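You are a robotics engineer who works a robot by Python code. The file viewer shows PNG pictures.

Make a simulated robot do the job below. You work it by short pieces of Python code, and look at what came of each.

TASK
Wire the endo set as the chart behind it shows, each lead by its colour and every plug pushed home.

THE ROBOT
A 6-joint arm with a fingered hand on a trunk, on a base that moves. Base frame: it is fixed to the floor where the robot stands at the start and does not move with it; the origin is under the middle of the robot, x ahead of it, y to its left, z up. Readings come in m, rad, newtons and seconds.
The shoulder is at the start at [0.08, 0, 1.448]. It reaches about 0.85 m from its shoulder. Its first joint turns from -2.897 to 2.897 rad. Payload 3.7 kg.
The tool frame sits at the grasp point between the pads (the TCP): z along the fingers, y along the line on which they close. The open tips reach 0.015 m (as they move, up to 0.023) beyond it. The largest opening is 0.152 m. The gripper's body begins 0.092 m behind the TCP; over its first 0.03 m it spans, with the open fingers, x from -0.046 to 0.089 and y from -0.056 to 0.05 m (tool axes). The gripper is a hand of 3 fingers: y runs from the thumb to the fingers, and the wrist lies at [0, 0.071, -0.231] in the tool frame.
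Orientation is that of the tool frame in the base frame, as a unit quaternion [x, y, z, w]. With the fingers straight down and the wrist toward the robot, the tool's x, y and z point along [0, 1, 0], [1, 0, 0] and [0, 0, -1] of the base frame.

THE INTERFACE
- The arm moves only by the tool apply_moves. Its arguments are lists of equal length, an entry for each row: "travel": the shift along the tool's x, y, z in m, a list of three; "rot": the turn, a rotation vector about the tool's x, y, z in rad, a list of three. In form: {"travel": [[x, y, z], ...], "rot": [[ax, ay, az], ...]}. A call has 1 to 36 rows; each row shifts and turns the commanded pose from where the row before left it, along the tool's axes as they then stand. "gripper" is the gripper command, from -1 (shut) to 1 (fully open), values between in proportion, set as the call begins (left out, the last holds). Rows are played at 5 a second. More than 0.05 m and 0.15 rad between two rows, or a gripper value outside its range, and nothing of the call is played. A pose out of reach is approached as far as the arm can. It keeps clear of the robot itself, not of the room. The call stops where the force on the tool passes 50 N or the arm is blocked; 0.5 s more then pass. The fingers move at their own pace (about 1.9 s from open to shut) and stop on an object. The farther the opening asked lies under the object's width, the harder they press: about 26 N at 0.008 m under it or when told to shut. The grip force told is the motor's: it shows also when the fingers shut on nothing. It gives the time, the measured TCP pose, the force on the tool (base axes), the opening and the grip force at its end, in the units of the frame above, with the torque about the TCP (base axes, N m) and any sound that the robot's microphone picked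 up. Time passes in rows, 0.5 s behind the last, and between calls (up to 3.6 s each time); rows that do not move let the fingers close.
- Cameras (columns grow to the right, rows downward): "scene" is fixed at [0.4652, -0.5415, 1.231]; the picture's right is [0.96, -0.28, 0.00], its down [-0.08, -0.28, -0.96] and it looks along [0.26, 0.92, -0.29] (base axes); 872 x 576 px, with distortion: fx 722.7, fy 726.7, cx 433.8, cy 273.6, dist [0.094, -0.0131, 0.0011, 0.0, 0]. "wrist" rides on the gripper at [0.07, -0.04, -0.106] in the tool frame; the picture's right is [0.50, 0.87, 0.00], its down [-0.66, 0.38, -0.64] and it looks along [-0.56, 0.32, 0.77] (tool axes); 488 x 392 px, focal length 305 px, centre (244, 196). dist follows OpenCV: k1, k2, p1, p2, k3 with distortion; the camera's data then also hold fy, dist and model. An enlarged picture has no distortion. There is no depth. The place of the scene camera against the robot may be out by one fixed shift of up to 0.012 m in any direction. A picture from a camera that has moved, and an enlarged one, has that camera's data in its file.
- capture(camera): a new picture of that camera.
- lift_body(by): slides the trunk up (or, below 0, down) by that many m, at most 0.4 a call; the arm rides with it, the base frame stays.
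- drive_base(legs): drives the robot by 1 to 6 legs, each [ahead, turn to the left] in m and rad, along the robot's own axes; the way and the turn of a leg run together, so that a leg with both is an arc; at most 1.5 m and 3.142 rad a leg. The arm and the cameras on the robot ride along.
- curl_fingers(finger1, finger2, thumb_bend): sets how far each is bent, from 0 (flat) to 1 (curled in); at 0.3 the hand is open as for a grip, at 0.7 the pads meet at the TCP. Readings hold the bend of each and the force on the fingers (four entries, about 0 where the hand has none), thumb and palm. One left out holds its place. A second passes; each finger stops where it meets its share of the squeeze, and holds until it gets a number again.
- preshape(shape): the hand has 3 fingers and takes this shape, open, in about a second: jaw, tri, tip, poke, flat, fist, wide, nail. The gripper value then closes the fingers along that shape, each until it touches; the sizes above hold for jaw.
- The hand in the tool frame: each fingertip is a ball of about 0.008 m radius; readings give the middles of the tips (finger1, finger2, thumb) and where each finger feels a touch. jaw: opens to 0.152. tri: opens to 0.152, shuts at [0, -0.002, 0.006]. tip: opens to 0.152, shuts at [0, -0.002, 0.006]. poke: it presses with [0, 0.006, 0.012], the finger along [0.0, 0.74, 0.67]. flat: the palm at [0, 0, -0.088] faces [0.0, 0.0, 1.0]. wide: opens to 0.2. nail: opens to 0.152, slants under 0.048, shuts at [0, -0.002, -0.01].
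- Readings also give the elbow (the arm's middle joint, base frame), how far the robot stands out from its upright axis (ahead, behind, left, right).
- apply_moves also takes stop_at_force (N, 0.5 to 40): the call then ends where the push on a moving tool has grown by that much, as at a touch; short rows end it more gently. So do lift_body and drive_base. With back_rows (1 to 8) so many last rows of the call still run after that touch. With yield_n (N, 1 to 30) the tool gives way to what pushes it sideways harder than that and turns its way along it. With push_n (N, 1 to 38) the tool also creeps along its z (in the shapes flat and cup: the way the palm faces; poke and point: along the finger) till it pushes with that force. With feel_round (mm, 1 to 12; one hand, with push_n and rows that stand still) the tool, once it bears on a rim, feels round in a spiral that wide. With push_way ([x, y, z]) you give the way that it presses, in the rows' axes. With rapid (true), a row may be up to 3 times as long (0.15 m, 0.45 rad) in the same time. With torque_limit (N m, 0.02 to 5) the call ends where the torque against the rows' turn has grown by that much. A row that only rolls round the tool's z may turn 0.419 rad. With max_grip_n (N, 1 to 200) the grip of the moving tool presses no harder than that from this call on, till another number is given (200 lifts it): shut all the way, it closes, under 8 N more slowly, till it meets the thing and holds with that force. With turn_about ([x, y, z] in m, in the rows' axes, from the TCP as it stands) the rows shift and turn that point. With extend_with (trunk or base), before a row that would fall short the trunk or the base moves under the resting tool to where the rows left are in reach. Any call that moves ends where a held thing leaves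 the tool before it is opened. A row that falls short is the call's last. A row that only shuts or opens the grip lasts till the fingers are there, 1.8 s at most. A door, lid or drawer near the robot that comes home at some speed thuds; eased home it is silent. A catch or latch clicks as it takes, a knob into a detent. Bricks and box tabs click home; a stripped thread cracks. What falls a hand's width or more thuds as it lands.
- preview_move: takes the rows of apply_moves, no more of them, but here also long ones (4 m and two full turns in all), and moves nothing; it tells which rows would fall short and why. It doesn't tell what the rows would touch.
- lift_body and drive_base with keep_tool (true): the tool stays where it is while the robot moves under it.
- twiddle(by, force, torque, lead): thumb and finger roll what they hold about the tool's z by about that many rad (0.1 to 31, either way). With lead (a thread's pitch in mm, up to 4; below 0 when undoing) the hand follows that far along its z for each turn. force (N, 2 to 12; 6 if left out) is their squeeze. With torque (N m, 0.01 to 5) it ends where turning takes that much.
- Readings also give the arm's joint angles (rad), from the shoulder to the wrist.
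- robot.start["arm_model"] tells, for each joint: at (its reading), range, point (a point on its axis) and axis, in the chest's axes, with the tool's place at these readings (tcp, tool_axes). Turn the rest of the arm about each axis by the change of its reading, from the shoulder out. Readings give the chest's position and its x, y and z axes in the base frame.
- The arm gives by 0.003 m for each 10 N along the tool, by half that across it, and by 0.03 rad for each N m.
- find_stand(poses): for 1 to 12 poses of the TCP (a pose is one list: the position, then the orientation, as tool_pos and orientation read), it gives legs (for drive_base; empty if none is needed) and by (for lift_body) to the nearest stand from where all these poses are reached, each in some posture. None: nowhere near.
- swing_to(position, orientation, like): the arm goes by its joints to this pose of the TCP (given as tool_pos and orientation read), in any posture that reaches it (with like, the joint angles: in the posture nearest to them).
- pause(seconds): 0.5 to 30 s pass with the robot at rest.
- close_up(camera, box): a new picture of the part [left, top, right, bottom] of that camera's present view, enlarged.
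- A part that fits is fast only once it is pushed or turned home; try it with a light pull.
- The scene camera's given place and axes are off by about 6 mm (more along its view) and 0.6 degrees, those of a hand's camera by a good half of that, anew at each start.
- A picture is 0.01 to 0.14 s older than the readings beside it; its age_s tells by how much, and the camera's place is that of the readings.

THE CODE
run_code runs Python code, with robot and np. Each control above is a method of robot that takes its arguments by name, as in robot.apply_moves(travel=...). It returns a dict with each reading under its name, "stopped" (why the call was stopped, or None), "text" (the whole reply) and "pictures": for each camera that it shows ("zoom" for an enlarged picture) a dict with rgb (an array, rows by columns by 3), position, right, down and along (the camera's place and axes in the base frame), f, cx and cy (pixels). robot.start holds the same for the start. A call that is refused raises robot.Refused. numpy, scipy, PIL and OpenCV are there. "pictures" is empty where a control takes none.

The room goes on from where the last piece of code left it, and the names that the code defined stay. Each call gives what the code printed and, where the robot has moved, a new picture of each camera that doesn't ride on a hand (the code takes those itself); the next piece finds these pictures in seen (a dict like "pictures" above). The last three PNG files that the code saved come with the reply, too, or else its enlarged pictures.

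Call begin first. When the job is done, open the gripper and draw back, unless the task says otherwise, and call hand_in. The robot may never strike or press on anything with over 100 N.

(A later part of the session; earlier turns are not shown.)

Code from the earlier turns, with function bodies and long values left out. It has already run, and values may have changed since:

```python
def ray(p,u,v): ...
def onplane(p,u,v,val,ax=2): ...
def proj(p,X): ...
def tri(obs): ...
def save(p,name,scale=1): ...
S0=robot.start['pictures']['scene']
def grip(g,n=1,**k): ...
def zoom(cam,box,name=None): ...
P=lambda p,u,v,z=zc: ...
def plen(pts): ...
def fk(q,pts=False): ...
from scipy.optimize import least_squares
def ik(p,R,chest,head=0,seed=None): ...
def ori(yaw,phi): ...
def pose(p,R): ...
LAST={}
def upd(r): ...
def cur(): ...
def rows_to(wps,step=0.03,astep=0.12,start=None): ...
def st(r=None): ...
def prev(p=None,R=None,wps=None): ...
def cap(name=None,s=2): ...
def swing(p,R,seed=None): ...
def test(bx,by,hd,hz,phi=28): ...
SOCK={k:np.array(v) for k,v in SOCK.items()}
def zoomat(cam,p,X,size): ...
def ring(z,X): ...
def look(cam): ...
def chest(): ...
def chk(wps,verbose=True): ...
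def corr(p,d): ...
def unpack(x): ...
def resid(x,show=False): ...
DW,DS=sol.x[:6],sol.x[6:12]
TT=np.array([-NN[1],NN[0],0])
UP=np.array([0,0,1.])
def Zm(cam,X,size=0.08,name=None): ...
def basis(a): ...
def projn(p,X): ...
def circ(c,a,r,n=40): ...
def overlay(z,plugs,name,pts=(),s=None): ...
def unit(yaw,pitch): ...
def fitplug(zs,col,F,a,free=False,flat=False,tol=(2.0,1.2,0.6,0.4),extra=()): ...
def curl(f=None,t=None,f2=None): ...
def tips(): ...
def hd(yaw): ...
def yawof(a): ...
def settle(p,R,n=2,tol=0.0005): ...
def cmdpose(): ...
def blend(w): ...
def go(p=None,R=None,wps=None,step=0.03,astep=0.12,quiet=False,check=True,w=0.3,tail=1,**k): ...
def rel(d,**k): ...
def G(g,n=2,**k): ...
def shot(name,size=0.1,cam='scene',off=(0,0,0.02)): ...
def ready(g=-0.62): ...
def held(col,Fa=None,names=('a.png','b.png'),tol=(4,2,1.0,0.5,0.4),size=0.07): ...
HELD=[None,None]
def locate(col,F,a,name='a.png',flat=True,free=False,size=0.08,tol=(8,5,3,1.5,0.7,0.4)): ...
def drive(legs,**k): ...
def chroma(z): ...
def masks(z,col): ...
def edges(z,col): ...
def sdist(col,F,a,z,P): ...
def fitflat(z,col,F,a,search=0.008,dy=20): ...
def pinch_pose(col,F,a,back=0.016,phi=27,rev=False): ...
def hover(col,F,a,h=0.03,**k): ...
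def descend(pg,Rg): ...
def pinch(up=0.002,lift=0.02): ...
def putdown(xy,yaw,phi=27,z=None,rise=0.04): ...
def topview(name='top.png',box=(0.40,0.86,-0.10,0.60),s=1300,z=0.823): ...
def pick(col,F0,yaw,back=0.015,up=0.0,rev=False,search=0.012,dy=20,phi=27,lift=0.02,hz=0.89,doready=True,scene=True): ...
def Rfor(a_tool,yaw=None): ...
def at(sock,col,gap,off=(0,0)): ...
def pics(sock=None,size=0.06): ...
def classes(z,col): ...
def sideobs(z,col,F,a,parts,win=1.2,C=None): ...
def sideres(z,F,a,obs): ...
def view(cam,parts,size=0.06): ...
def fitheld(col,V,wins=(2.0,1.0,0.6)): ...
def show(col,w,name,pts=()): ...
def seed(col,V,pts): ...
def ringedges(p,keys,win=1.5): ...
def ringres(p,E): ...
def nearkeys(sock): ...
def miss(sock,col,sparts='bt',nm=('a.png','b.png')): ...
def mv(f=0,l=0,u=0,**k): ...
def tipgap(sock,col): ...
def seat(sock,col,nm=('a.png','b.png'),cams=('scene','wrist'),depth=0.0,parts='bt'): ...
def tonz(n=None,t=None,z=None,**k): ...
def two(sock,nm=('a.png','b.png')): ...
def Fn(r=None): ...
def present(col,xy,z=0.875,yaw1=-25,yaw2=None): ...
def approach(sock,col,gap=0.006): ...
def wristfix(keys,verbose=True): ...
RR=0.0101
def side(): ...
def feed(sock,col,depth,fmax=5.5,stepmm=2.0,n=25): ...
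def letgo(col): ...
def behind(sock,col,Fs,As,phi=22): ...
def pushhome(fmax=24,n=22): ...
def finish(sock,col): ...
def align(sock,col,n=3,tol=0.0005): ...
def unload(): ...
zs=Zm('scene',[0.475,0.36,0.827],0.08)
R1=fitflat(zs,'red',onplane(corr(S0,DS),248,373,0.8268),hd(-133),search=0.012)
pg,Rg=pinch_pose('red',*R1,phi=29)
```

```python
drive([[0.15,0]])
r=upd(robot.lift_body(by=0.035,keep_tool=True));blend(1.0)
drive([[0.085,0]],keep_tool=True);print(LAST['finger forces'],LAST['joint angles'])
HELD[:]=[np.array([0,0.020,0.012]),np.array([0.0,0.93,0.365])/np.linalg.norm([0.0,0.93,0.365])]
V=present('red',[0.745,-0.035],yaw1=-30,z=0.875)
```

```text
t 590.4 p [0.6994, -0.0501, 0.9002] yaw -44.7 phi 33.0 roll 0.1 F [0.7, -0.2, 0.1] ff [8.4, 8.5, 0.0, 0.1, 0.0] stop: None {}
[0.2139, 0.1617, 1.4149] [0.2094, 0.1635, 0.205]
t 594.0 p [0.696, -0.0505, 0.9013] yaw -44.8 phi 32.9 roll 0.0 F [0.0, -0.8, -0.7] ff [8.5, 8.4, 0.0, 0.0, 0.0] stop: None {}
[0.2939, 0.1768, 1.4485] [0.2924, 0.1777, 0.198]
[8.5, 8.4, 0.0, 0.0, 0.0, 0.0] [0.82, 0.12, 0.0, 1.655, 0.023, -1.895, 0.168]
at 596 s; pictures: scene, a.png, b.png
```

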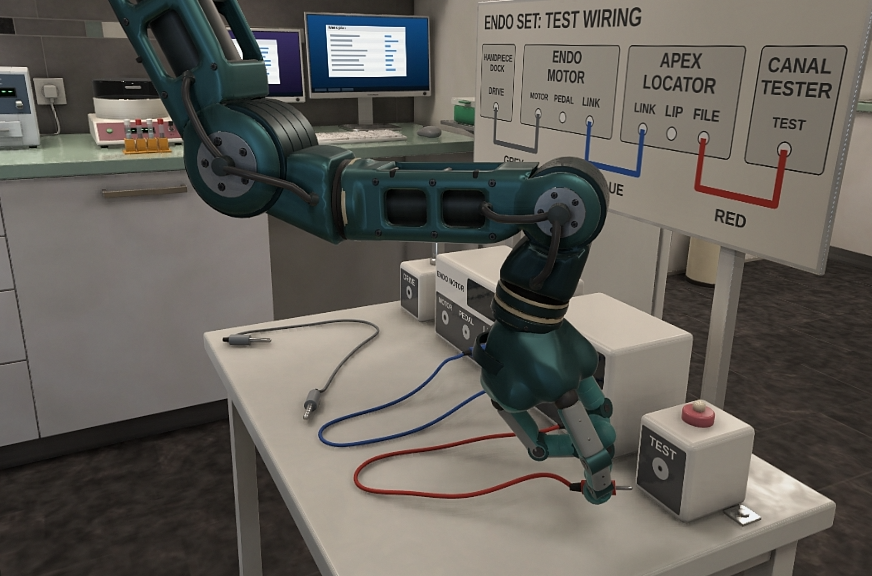

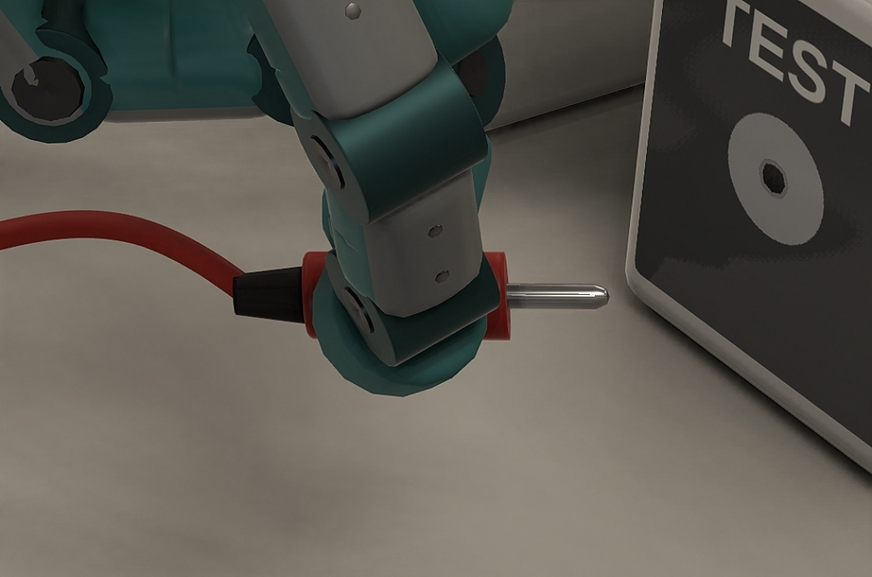

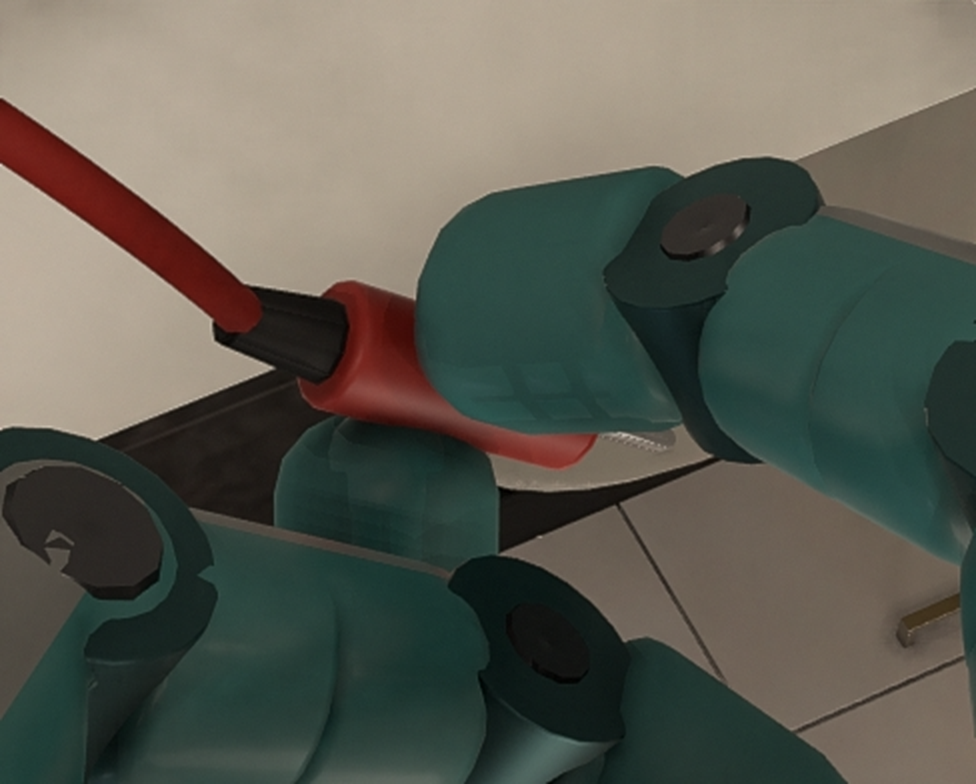

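```python
seed('red',V,[(0,'tip',610,295),(0,'end',234,294),(1,'end',232,315),(1,'tip',676,440)])
fitheld('red',V,wins=(1.5,1.2,0.8,0.5));show('red',V[1],'c.png')
d,a2=approach('TEST','red')
```

```text
seed [array([0.0002, 0.022 , 0.0122]), array([0.0025, 0.9622, 0.2722])] scene off [-0.0008  0.0002 -0.0003] res [ 0.   0.   0.  -0.  -0.1 -0.   0.   0.  -0.2  0.1 -0.1  0. ]
scene n {'p': 40, 'b': 11, 't': 20} med|e| 0.06 off 0.5
wrist n {'p': 0, 'b': 27, 't': 13} med|e| 0.08 off 0.2
HELD [array([-0.0006,  0.0218,  0.0128]), array([-0.0112,  0.9643,  0.2645])] phi 15.3 dyaw -0.6
['touch: [[0.0058, 0.0071, 0.0069], [-0.0048, 0.0069, 0.0074], -]']
t 599.8 p [0.787, -0.0214, 0.8683] yaw 11.4 phi 15.4 roll 0.1 F [0.1, 0.2, 0.1] ff [8.5, 8.3, 0.1, 0.0, 0.0] stop: False {}
wristfix [('TEST', 20)] [-0.     -0.0007 -0.0001  0.0004 -0.0001 -0.0001 -0.    ]
n [24, 42] x [-0.0009  0.0027 -0.0045  0.007 ] | tip: gap 6.5 left 0.16 up 3.31 mm; yaw err -0.5 pitch 0.4
at 600 s; pictures: scene, c.png, a.png, b.png
```

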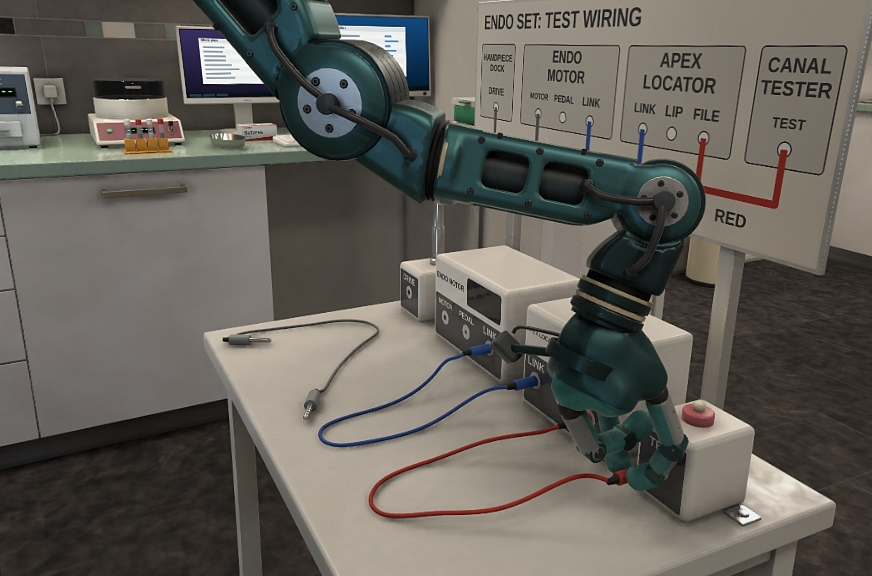

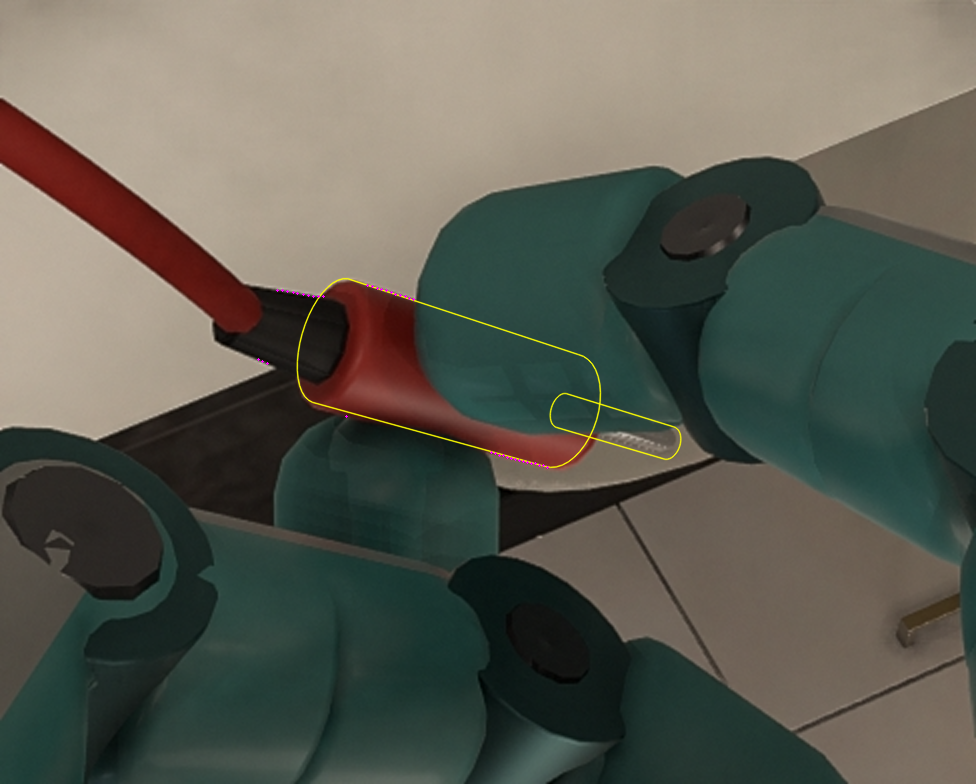

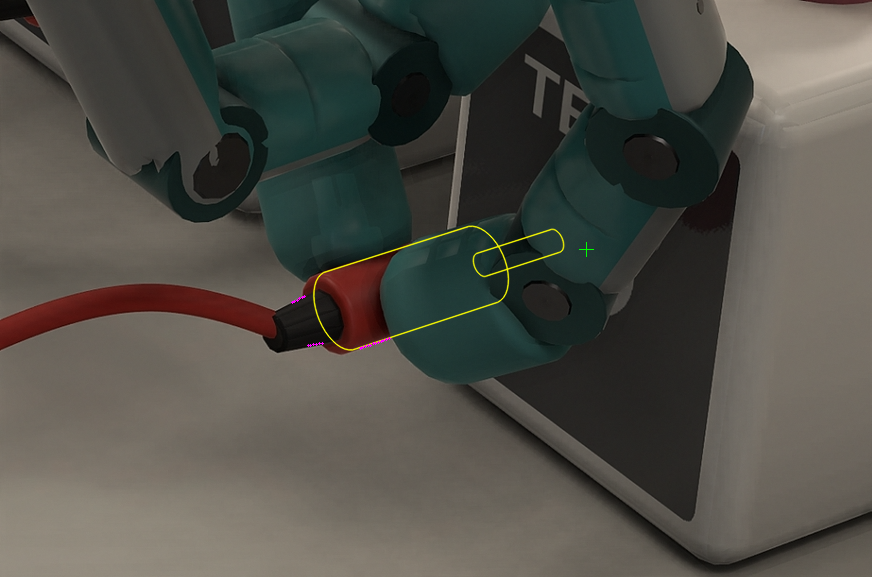

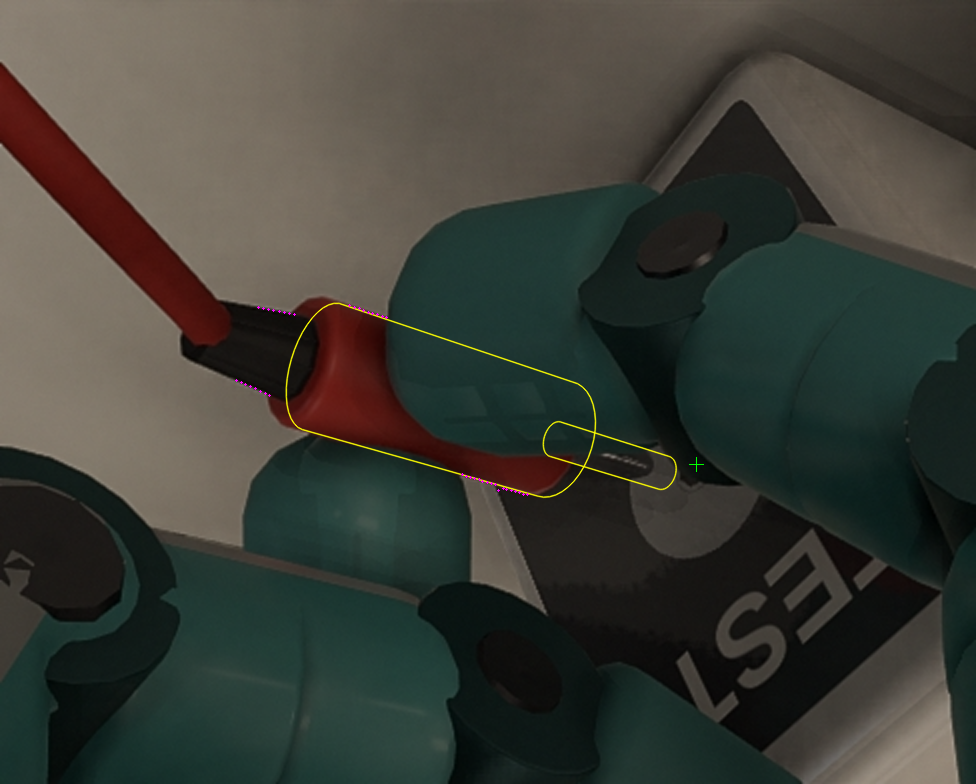

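```python
p,R=cur();HELD[0]=HELD[0]+R.T@(UP*0.002-TT*0.0005)-HELD[1]*0.002
mv(2.5,0,-3.0,tail=2);d=align('TEST','red')
feed('TEST','red',9.5)
d,a2=miss('TEST','red')
```

```text
pos n,t,z 770.8 -170.4 865.2 F n,t,z 0.1 0.3 -0.4 ff [8.4, 8.4, 0.0] ['touch: [[0.0054, 0.0068, 0.0068], [-0.0046, 0.0078, 0.008], -]']
wristfix [('TEST', 22)] [-0.0006 -0.     -0.0003  0.0001 -0.0007 -0.     -0.    ]
n [36, 49] x [-0.0003  0.0003  0.0021  0.0166] | tip: gap 6.7 left 0.27 up 0.72 mm; yaw err -0.1 pitch 0.9
pos n,t,z 771.6 -171.9 865.8 F n,t,z 0.2 0.1 -0.1 ff [8.4, 8.4, 0.0] ['touch: [[0.0059, 0.007, 0.0072], [-0.0048, 0.0067, 0.0079], -]']
wristfix [('TEST', 22)] [-0.0009  0.0002  0.0001 -0.0001 -0.0005  0.     -0.    ]
n [36, 49] x [ 0.0011 -0.0006  0.0015  0.0208] | tip: gap 5.9 left -0.41 up 0.34 mm; yaw err -0.2 pitch 1.2
pos n,t,z 772.3 -169.5 864.8 F n,t,z -0.3 -0.2 0.3 ff [8.4, 8.4, 0.1] ['touch: [[0.0052, 0.0072, 0.0079], [-0.0052, 0.007, 0.0083], -]']
wristfix [('TEST', 24)] [-0.0025  0.0002  0.0005 -0.0002 -0.0004  0.      0.    ]
n [38, 50] x [ 0.0006 -0.0003  0.0027  0.0245] | tip: gap 6.3 left 0.57 up -0.73 mm; yaw err -0.1 pitch 1.4
pos n,t,z 771.7 -170.3 864.4 F n,t,z 0.3 -0.4 0.1 ff [8.3, 8.3, 0.0] ['touch: [[0.0061, 0.007, 0.0063], [-0.0047, 0.0075, 0.0079], -]']
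pos n,t,z 775.5 -171.5 865.8 F n,t,z 0.0 0.1 0.0 ff [8.3, 8.4, 0.1] ['touch: [[0.0064, 0.007, 0.0066], [-0.0048, 0.007, 0.008], -]']
    gap 1.2
pos n,t,z 775.8 -170.3 864.9 F n,t,z -0.3 -0.0 -0.3 ff [8.5, 8.4, 0.0] ['touch: [[0.006, 0.0071, 0.0069], [-0.0046, 0.0074, 0.0079], -]']
    gap 0.9
pos n,t,z 780.0 -170.5 864.1 F n,t,z 0.0 0.1 -0.1 ff [8.5, 8.4, 0.0] ['touch: [[0.0064, 0.0065, 0.0072], [-0.0041, 0.0071, 0.0077], -]']
    gap -3.3
pos n,t,z 780.8 -170.4 864.3 F n,t,z -2.5 0.3 -0.7 ff [9.5, 9.2, 0.0] ['touch: [[0.0062, 0.0069, 0.0074], [-0.0043, 0.006, 0.0079], -]']
    gap -4.1
pos n,t,z 781.8 -169.7 864.0 F n,t,z -3.3 0.2 -0.5 ff [9.4, 9.4, 0.0] ['touch: [[0.007, 0.0068, 0.0074], [-0.0051, 0.0078, 0.0082], -]']
    gap -5.1
pos n,t,z 785.1 -171.7 865.1 F n,t,z -3.3 -0.1 -0.5 ff [9.7, 9.2, 0.1] ['touch: [[0.0066, 0.0068, 0.0083], [-0.0049, 0.0072, 0.0085], -]']
    gap -8.3
pos n,t,z 787.8 -170.4 863.8 F n,t,z -5.2 0.2 -0.3 ff [10.5, 10.0, 0.0] ['touch: [[0.0063, 0.0074, 0.007], [-0.005, 0.0069, 0.0078], -]']
    gap -11.0
wristfix [('TEST', 10)] [-0.0011  0.0007  0.     -0.0003 -0.0005  0.     -0.    ]
n [23, 41] x [-0.0003 -0.      0.0029  0.0238] | tip: gap -10.2 left -0.69 up -0.58 mm; yaw err -0.2 pitch 1.3
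at 613 s; pictures: scene, a.png, b.png
```

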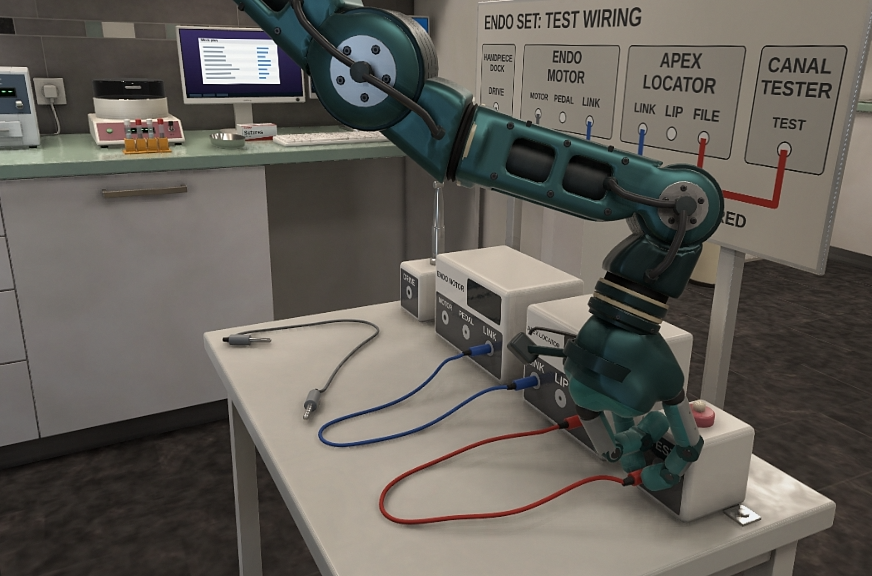

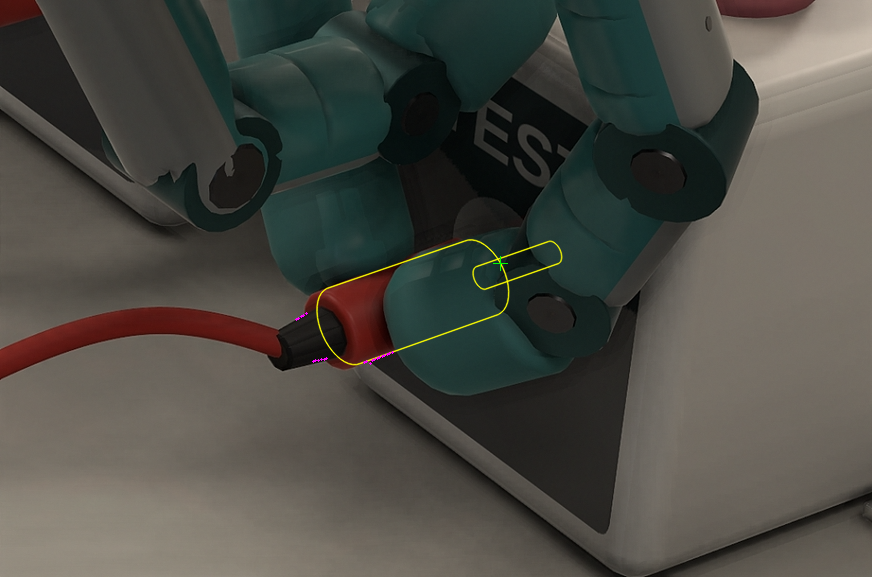

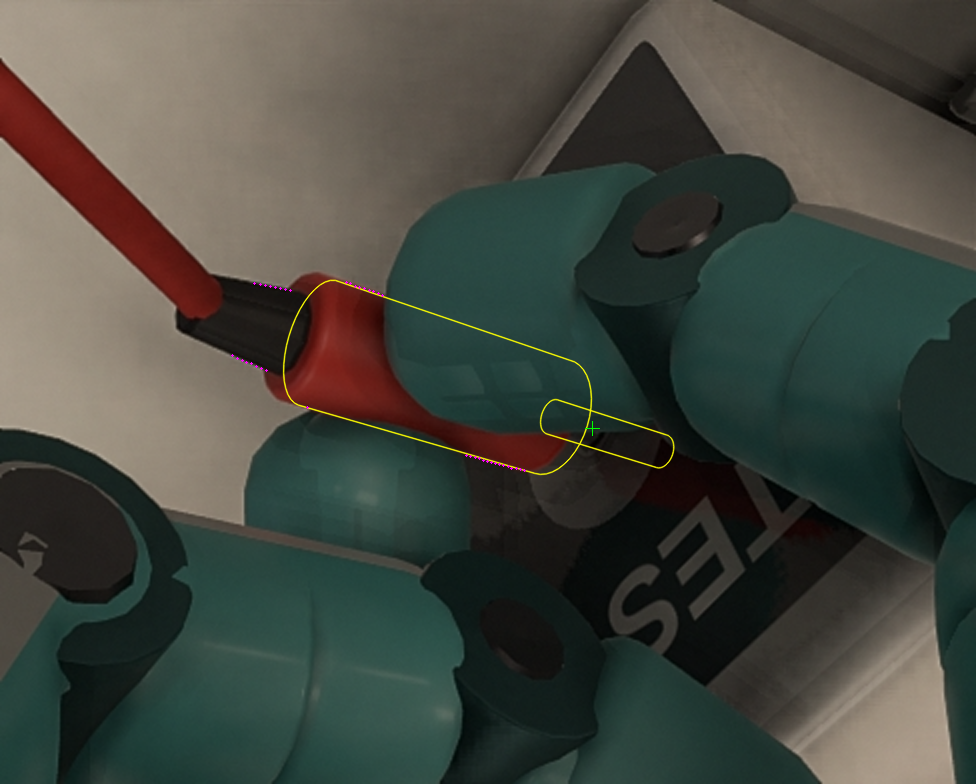

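```python
letgo('red');Fs,As=seat('TEST','red')
```

```text
pos n,t,z 787.5 -170.1 864.2 F n,t,z 0.3 -0.3 -0.2 ff [9.0, 8.9, 0.1] ['touch: [[0.0062, 0.0075, 0.0069], [-0.0048, 0.0065, 0.0084], -]']
curl [0.65, 0.65, 1.0] [[0.0162, 0.0092, 0.0063], [-0.0164, 0.0087, 0.0065], [0.0005, 0.03, -0.0397]] ff [0.0, 0.0, 0.0, 0.0, 0.0, 0.0] gf 0.0 F [0.9, 0.6, 0.3] []
pos n,t,z 771.1 -170.6 865.6 F n,t,z -1.2 -0.5 -0.6 ff [0.0, 0.0, 0.0] []
TEST body gap 6.6 mm yaw 0.4 pitch 2.3 n [83, 133]
at 618 s; pictures: scene, a.png, b.png
```

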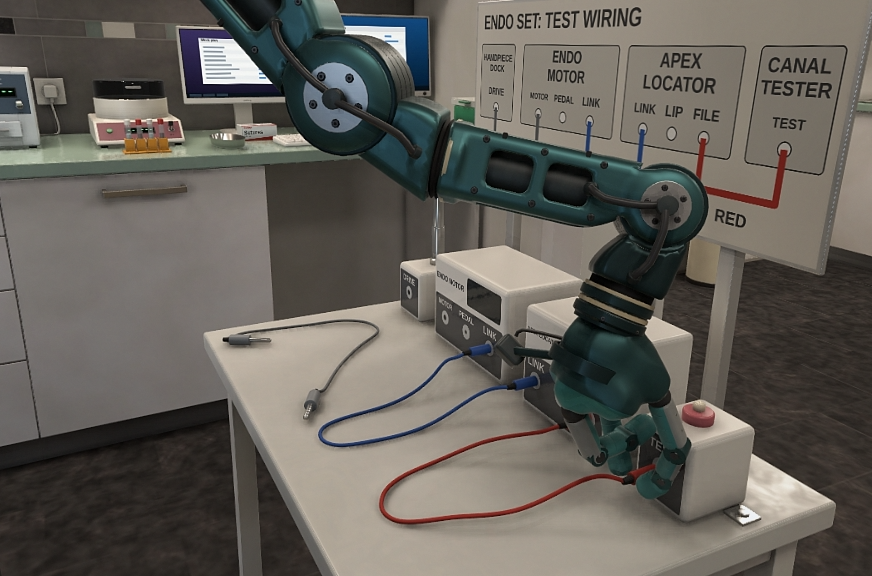

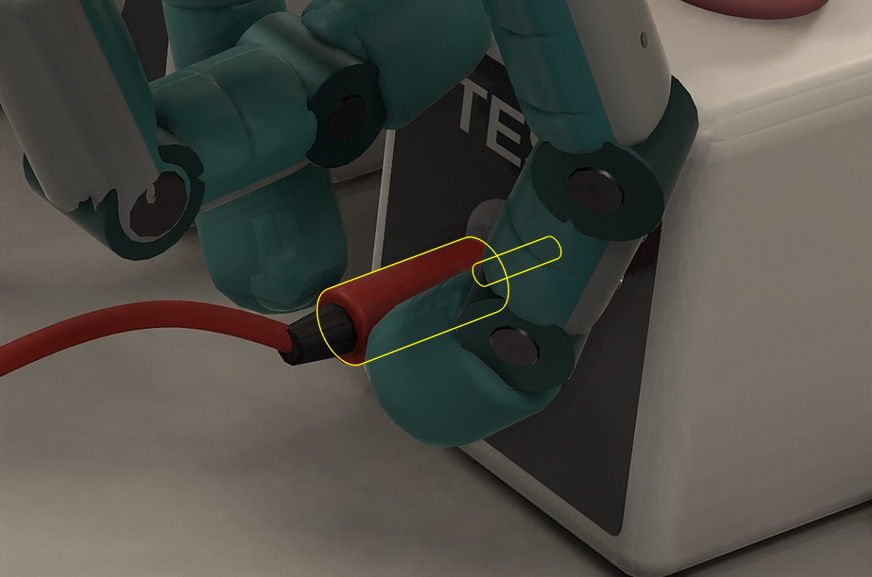

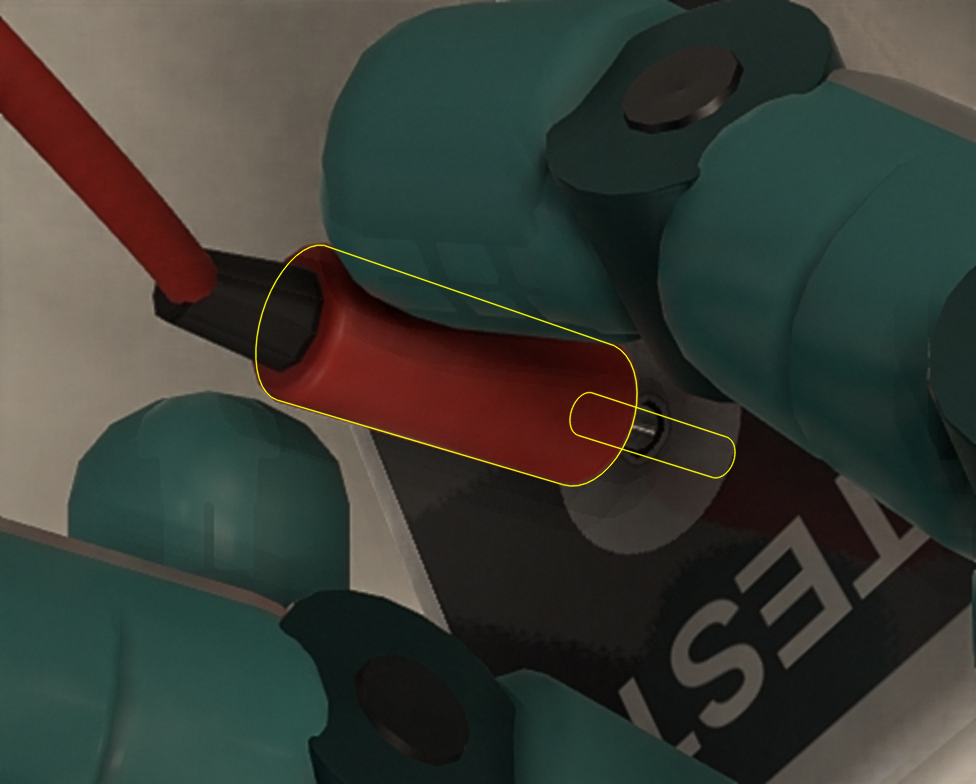

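```python
behind('TEST','red',Fs,As);upd(robot.pause(seconds=0.6))
s=pushhome();print('snapped',s)
if s: finish('TEST','red')
else: two('TEST')
```

```text
t 619.5 p [0.7812, -0.0231, 0.8658] yaw 10.9 phi 22.5 roll 0.2 F [0.21, -0.1, 0.18] ff [0.0, 0.1, 0.0, 0.0, 0.0] stop: None {}
curl [0.68, 0.68, 1.0] [[0.0112, 0.0057, 0.0059], [-0.011, 0.0057, 0.0063], [0.0004, 0.0294, -0.0423]] ff [0.0, 0.0, 0.1, 0.0, 0.1, 0.0] gf 0.2 F [0.9, -0.4, 1.0] []
curl [0.68, 0.7, 1.0] [[0.0097, 0.0049, 0.0064], [-0.0078, 0.0042, 0.0055], [0.0004, 0.0294, -0.0423]] ff [1.5, 3.2, 0.0, 0.0, 0.1, 0.0] gf 2.9 F [0.6, -0.1, 0.9] ['touch: [[0.0026, 0.005, 0.0111], [-0.0014, 0.0032, 0.0093], -]']
pos n,t,z 764.5 -171.6 866.3 F n,t,z -1.9 -0.3 0.6 ff [0.3, 4.1, 0.1] ['touch: [[0.0036, 0.0055, 0.0097], [-0.0017, 0.0028, 0.0116], -]']
pos n,t,z 766.5 -169.8 866.7 F n,t,z -1.2 0.5 0.7 ff [3.0, 3.8, 0.1] ['touch: [[0.0012, 0.004, 0.0126], [-0.0075, 0.0095, 0.0136], -]']
pos n,t,z 765.9 -170.5 867.1 F n,t,z -5.9 0.1 1.3 ff [8.4, 6.5, 0.0] ['touch: [[0.0044, 0.0076, 0.0158], [-0.0019, 0.0045, 0.0129], -]']
pos n,t,z 767.3 -172.1 867.4 F n,t,z -7.3 0.2 0.8 ff [4.8, 7.3, 0.1] ['touch: [[0.0032, 0.0071, 0.0143], [-0.0059, 0.008, 0.0135], -]']
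pos n,t,z 767.1 -171.5 867.9 F n,t,z -10.5 0.2 1.4 ff [9.6, 10.0, 0.0] ['touch: [[0.0045, 0.0082, 0.0162], [-0.0038, 0.0074, 0.0145], -]']
pos n,t,z 767.0 -169.6 868.1 F n,t,z -13.9 -0.3 1.1 ff [10.9, 11.8, 0.0] ['touch: [[0.0043, 0.0079, 0.0158], [-0.0035, 0.0069, 0.0143], -]']
pos n,t,z 768.7 -170.2 868.1 F n,t,z -12.6 0.3 0.7 ff [9.3, 10.0, 0.0] ['touch: [[0.0039, 0.0074, 0.0149], [-0.0049, 0.0066, 0.0147], -]']
pos n,t,z 770.2 -170.8 869.5 F n,t,z -15.1 0.2 0.8 ff [9.7, 11.2, 0.0] ['touch: [[0.0041, 0.0076, 0.0148], [-0.0058, 0.0071, 0.015], -]']
pos n,t,z 772.5 -170.3 870.4 F n,t,z -13.3 -0.2 0.2 ff [8.5, 11.1, 0.0] ['touch: [[0.0039, 0.0068, 0.0148], [-0.0056, 0.007, 0.0156], -]', 'heard: snap']
snapped True
pos n,t,z 772.6 -170.5 870.6 F n,t,z -16.2 0.5 0.3 ff [11.1, 12.3, 0.0] ['touch: [[0.0041, 0.0068, 0.0148], [-0.0055, 0.0068, 0.0146], -]']
pos n,t,z 772.4 -170.4 870.7 F n,t,z -9.6 1.0 1.2 ff [7.6, 7.8, 0.1] ['touch: [[0.0038, 0.0069, 0.0152], [-0.0039, 0.007, 0.0138], -]']
pos n,t,z 772.0 -170.2 869.6 F n,t,z -2.9 -0.0 -0.4 ff [4.2, 3.0, 0.1] ['touch: [[0.0044, 0.0071, 0.014], [-0.0039, 0.0074, 0.0143], -]']
curl [0.63, 0.63, 1.0] [[0.0193, 0.0111, 0.0052], [-0.0192, 0.0112, 0.0058], [0.0004, 0.0291, -0.0405]] ff [0.0, 0.0, 0.1, 0.1, 0.0, 0.0] gf 0.1 F [-0.4, 0.2, 0.1] []
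pos n,t,z 764.1 -170.9 882.2 F n,t,z -1.0 -0.9 -0.3 ff [0.0, 0.0, 0.0] []
pos n,t,z 748.1 -170.4 905.3 F n,t,z 0.8 0.8 0.6 ff [0.0, 0.0, 0.0] []
TEST body gap -0.0 mm yaw -0.4 pitch 1.4 n [205]
at 644 s; pictures: scene, a.png
```

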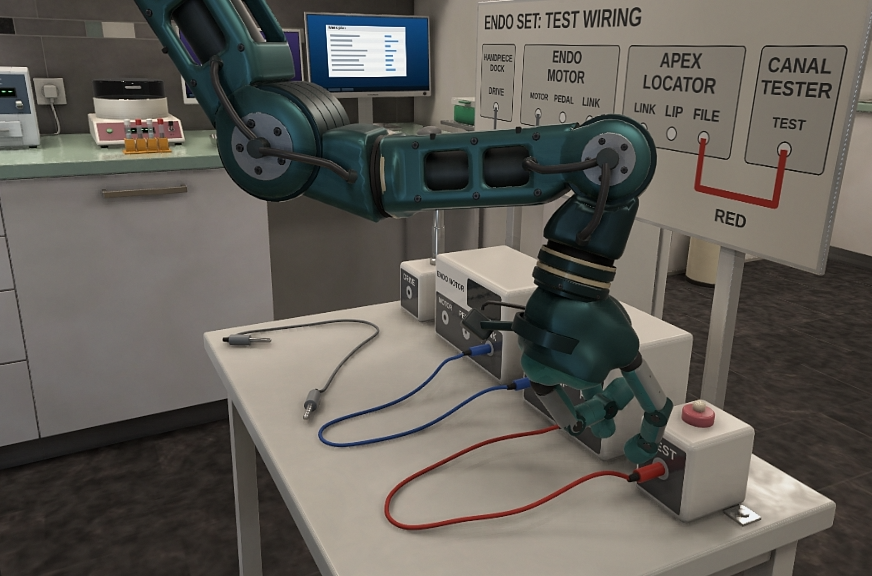

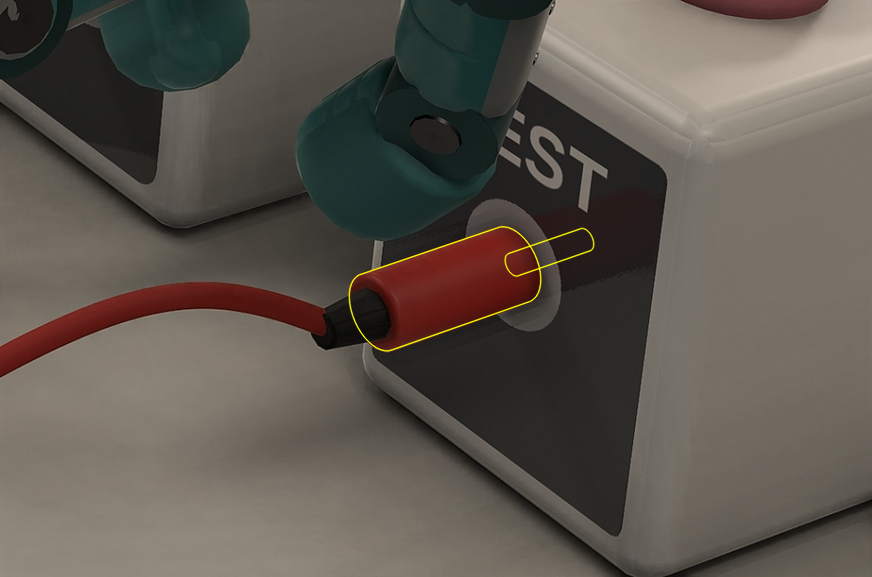

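```python
go([0.72,0.0,0.92],ori(0,35),quiet=True)
r=upd(robot.lift_body(by=0.025,keep_tool=True));blend(1.0)
go([0.69,0.15,0.925],ori(0,36),quiet=True)
drive([[-0.04,0]])
go([0.62,0.36,0.92],ori(-10,36),quiet=True)
prev(wps=[([0.50,0.45,0.90],ori(-15,33)),([0.46,0.47,0.82],ori(-15,29))])
go([0.49,0.46,0.89],ori(-15,33));print(LAST['joint angles'])
zs=Zm('scene',[0.475,0.475,0.828],0.08);G1=fitflat(zs,'grey',[0.485,0.472,0.828],hd(-10),search=0.012);overlay(zs,[('grey',*G1)],'a.png');cap('b.png')
```

```text
t 649.3 p [0.6462, 0.1419, 0.9269] yaw 0.2 phi 36.2 roll 0.0 F [0.1, -0.1, 0.4] ff [0.0, 0.0, 0.0, 0.0, 0.0] stop: None {}
[0.2487, 0.169, 1.4728] [0.2544, 0.1691, 0.2]
every row is in reach
fingertips at the last pose, as now bent (base frame): [[0.477, 0.485, 0.819], [0.467, 0.448, 0.819], [0.466, 0.468, 0.868]]
t 653.3 p [0.4909, 0.4601, 0.889] yaw -15.0 phi 32.7 roll -0.1 F [-0.1, -0.4, 0.1] ff [0.0, 0.0, 0.0, 0.0, 0.1] stop: False {}
[-1.058, 0.023, 0.0, 1.639, 0.126, -1.669, 1.532]
flat grey [0.4829 0.4673 0.8284] yaw -18.4 n 139 rms 0.16
at 653 s; pictures: scene, a.png, b.png
```

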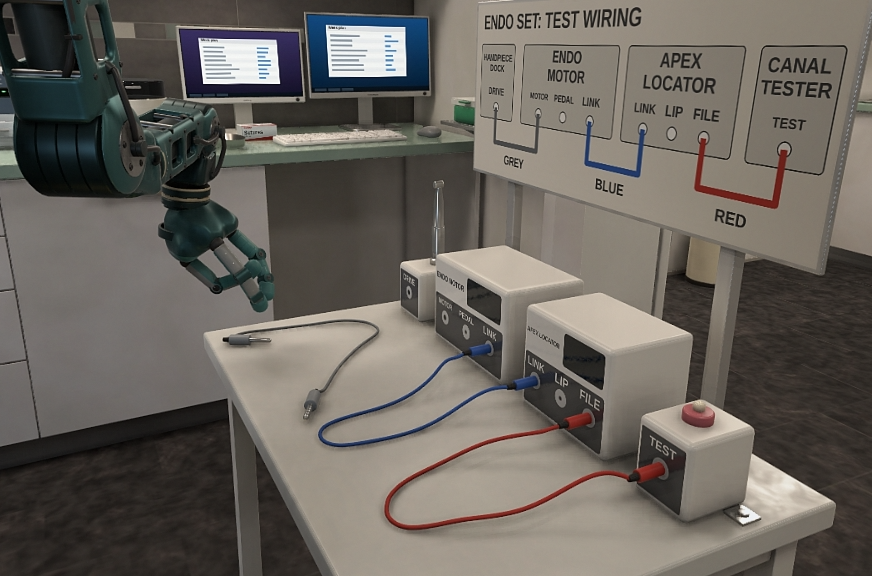

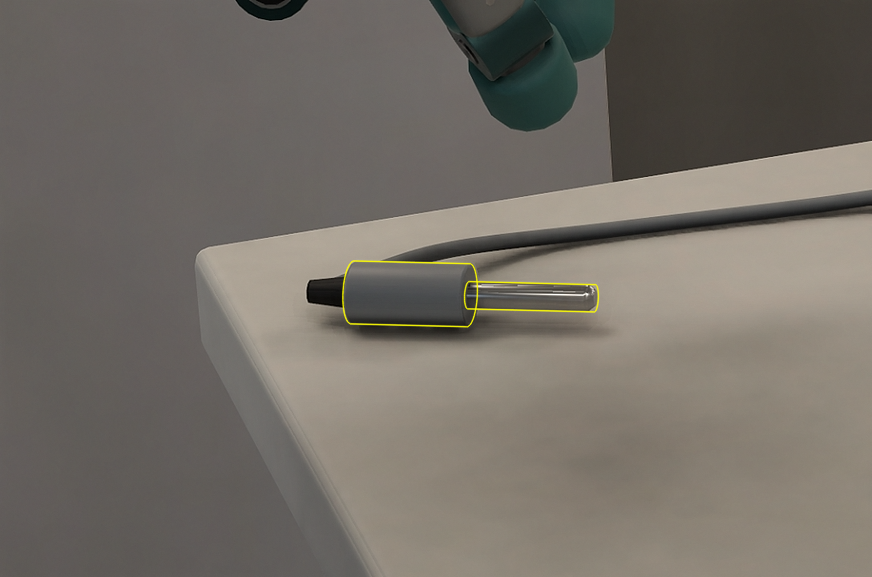

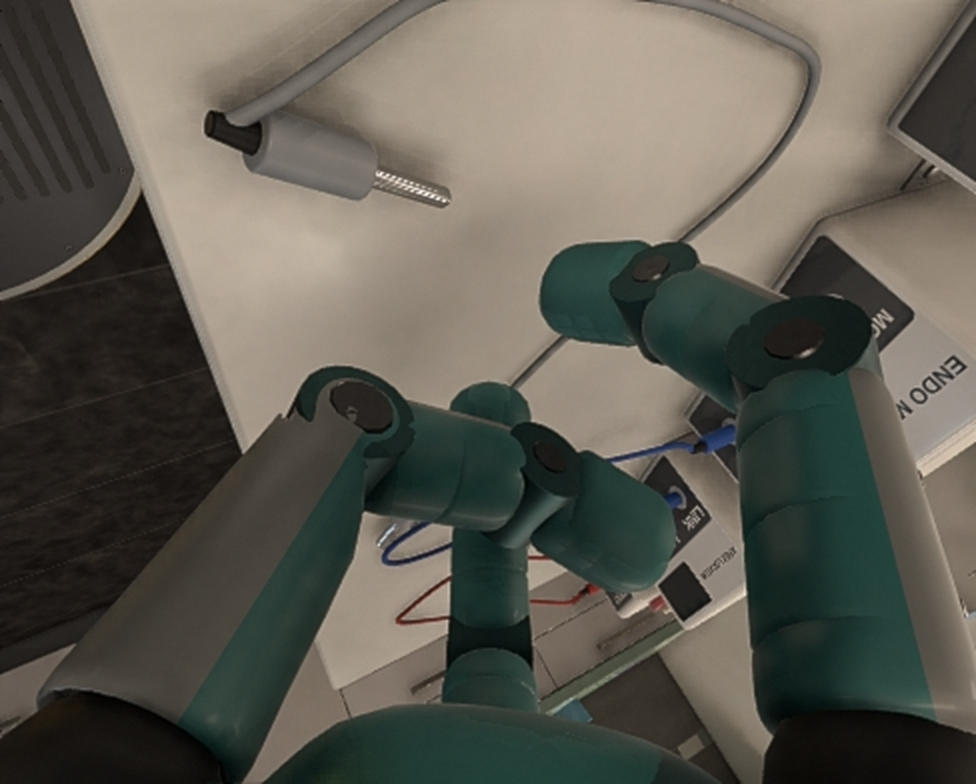

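```python
wp=corr(cap(),DW);u_=np.array([-G1[1][1],G1[1][0],0])
for uv in [(240,118),(300,85),(360,42),(410,5)]:
    X=onplane(wp,uv[0]/2,uv[1]/2,0.826)-G1[0];print('along %.1f left %.1f'%(X@G1[1]*1e3,X@u_*1e3))
go([0.50,0.44,0.925],ori(-18,36),quiet=True)
r=pick('grey',G1[0],yawof(G1[1]),back=0.011,up=0.0012,lift=0.03,phi=29,search=0.004,dy=5)
p,R=cur();Zm('scene',p+R@[0,0.02,0.01],0.07,'b.png');_=Zm('wrist',p+R@[0,0.01,0.005],0.09,'c.png')
```

```text
along -30.5 left 0.0
along -21.0 left 11.8
along -12.3 left 25.6
along -5.3 left 37.1
flat grey [0.4828 0.4673 0.8284] yaw -18.1 n 141 rms 0.15
grip -0.7 0.0237 [0.7, 0.7, 0.56] [[0.0167, 0.0103, -0.0101], [-0.0172, 0.0099, -0.0102], [0.0, -0.0198, -0.0099]] ff [0.0, 0.0, 0.0, 0.1, 0.1, 0.1] gf 0.1 F [0.7, -0.6, -0.8] []
curl [0.7, 0.7, 1.0] [[0.0167, 0.0103, -0.0101], [-0.0172, 0.0099, -0.0102], [0.0004, 0.0286, -0.0412]] ff [0.1, 0.0, 0.1, 0.1, 0.1, 0.0] gf 0.0 F [0.0, -0.4, 0.0] []
flat grey [0.4837 0.4636 0.8284] yaw -18.4 n 172 rms 0.16
diff [ 0.0008 -0.0037  0.    ]
['touch: [[0.0145, 0.003, -0.002], -, -]', "stopped in row 14: the force on the tool changed by as much as was asked; the commanded pose now lies on the row's line, as far along as the tool got"]
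t 667.3 p [0.4712, 0.4711, 0.8164] yaw -18.3 phi 28.9 roll 0.1 F [-0.3, -0.5, 0.3] ff [0.6, 0.2, 0.0, 0.0, 0.0] stop: True {}
down z 0.8164 expected 0.8168322207799236 tips z [0.8303 0.8301]
curl [0.7, 0.7, 1.0] [[0.0114, 0.0073, -0.0005], [-0.0133, 0.0081, -0.0018], [0.0011, 0.0294, -0.0425]] ff [19.3, 19.5, 0.0, 0.0, 0.1, 0.0] gf 19.6 F [-4.8, -0.6, 21.8] ['touch: [[0.0081, 0.004, 0.0043], [-0.0109, 0.005, 0.0034], -]']
lifted [[0.0122, 0.0076, 0.0013], [-0.0117, 0.0067, 0.0011]] [9.3, 9.0] [[0.0073, 0.0071, 0.0025], [-0.007, 0.0054, 0.0027], None]
at 672 s; pictures: scene, a.png, b.png, c.png
```

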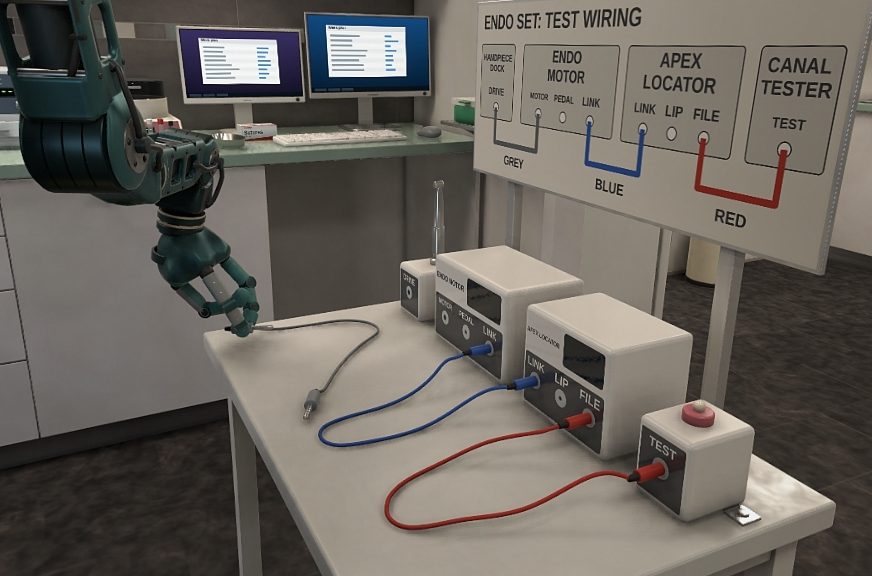

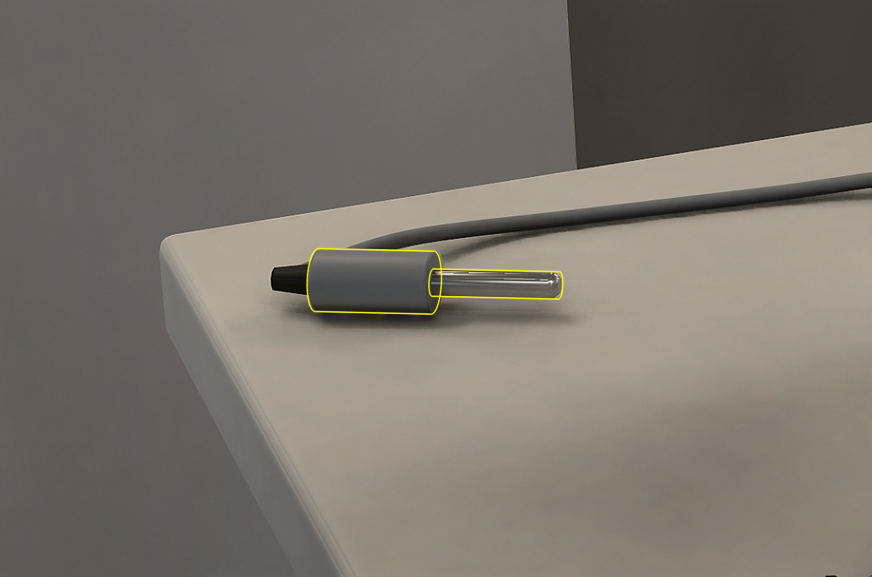

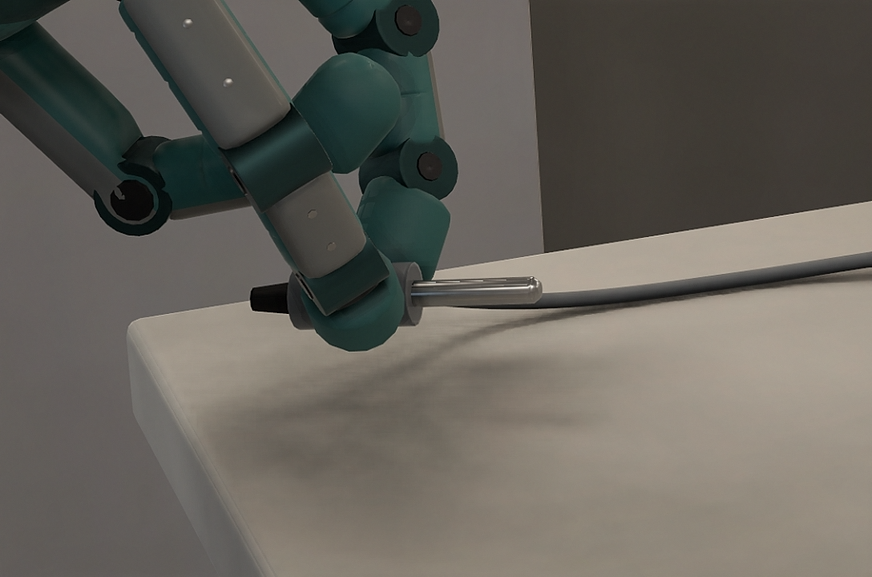

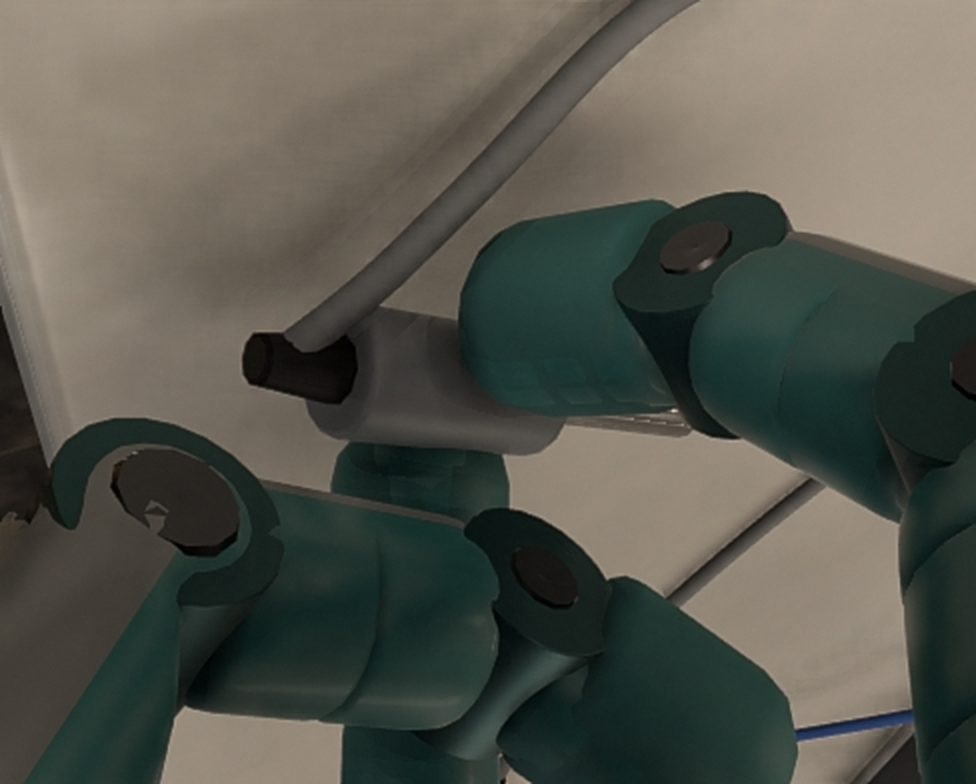

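```python
SFIX={}
for k in ('DRIVE','MOTOR'):
    z=Zm('scene',SOCK[k],0.04);x=np.zeros(3)
    for win in (2.5,1.2):
        E=ringedges(corr(z,np.r_[x[0],x[1],0,0,0,0]),[k],win)
        x=least_squares(lambda x:(ringres(corr(z,np.r_[x[0],x[1],0,0,0,0]),E)-RR-x[2])*1000,x,x_scale=1e-3,loss='soft_l1',f_scale=0.15).x
    print(k,len(E),x*1000);SFIX[k]=x
go(wps=[([0.48,0.485,0.915],ori(-18,34)),([0.55,0.545,0.92],ori(-15,35)),([0.625,0.545,0.905],ori(-15,33))],step=0.012,astep=0.07)
HELD[:]=[np.array([0,0.017,0.008]),np.array([0.0,0.92,0.39])/np.linalg.norm([0.0,0.92,0.39])]
V=present('grey',[0.635,0.515],yaw1=-12,z=0.875);print(LAST['joint angles'])
```

```text
DRIVE 48 [ 0.0017  0.0172 -0.0101]
MOTOR 48 [ 0.0223 -0.0035 -0.0029]
['touch: [[0.0079, 0.0066, 0.0032], [-0.0069, 0.0058, 0.0026], -]']
t 676.4 p [0.6263, 0.5451, 0.9054] yaw -14.9 phi 33.2 roll 0.1 F [1.0, 0.6, -0.1] ff [9.2, 9.0, 0.0, 0.1, 0.0] stop: False {}
[-0.696, 0.429, 0.0, 1.035, 0.236, -1.588, 1.094]
at 678 s; pictures: scene, a.png, b.png
```

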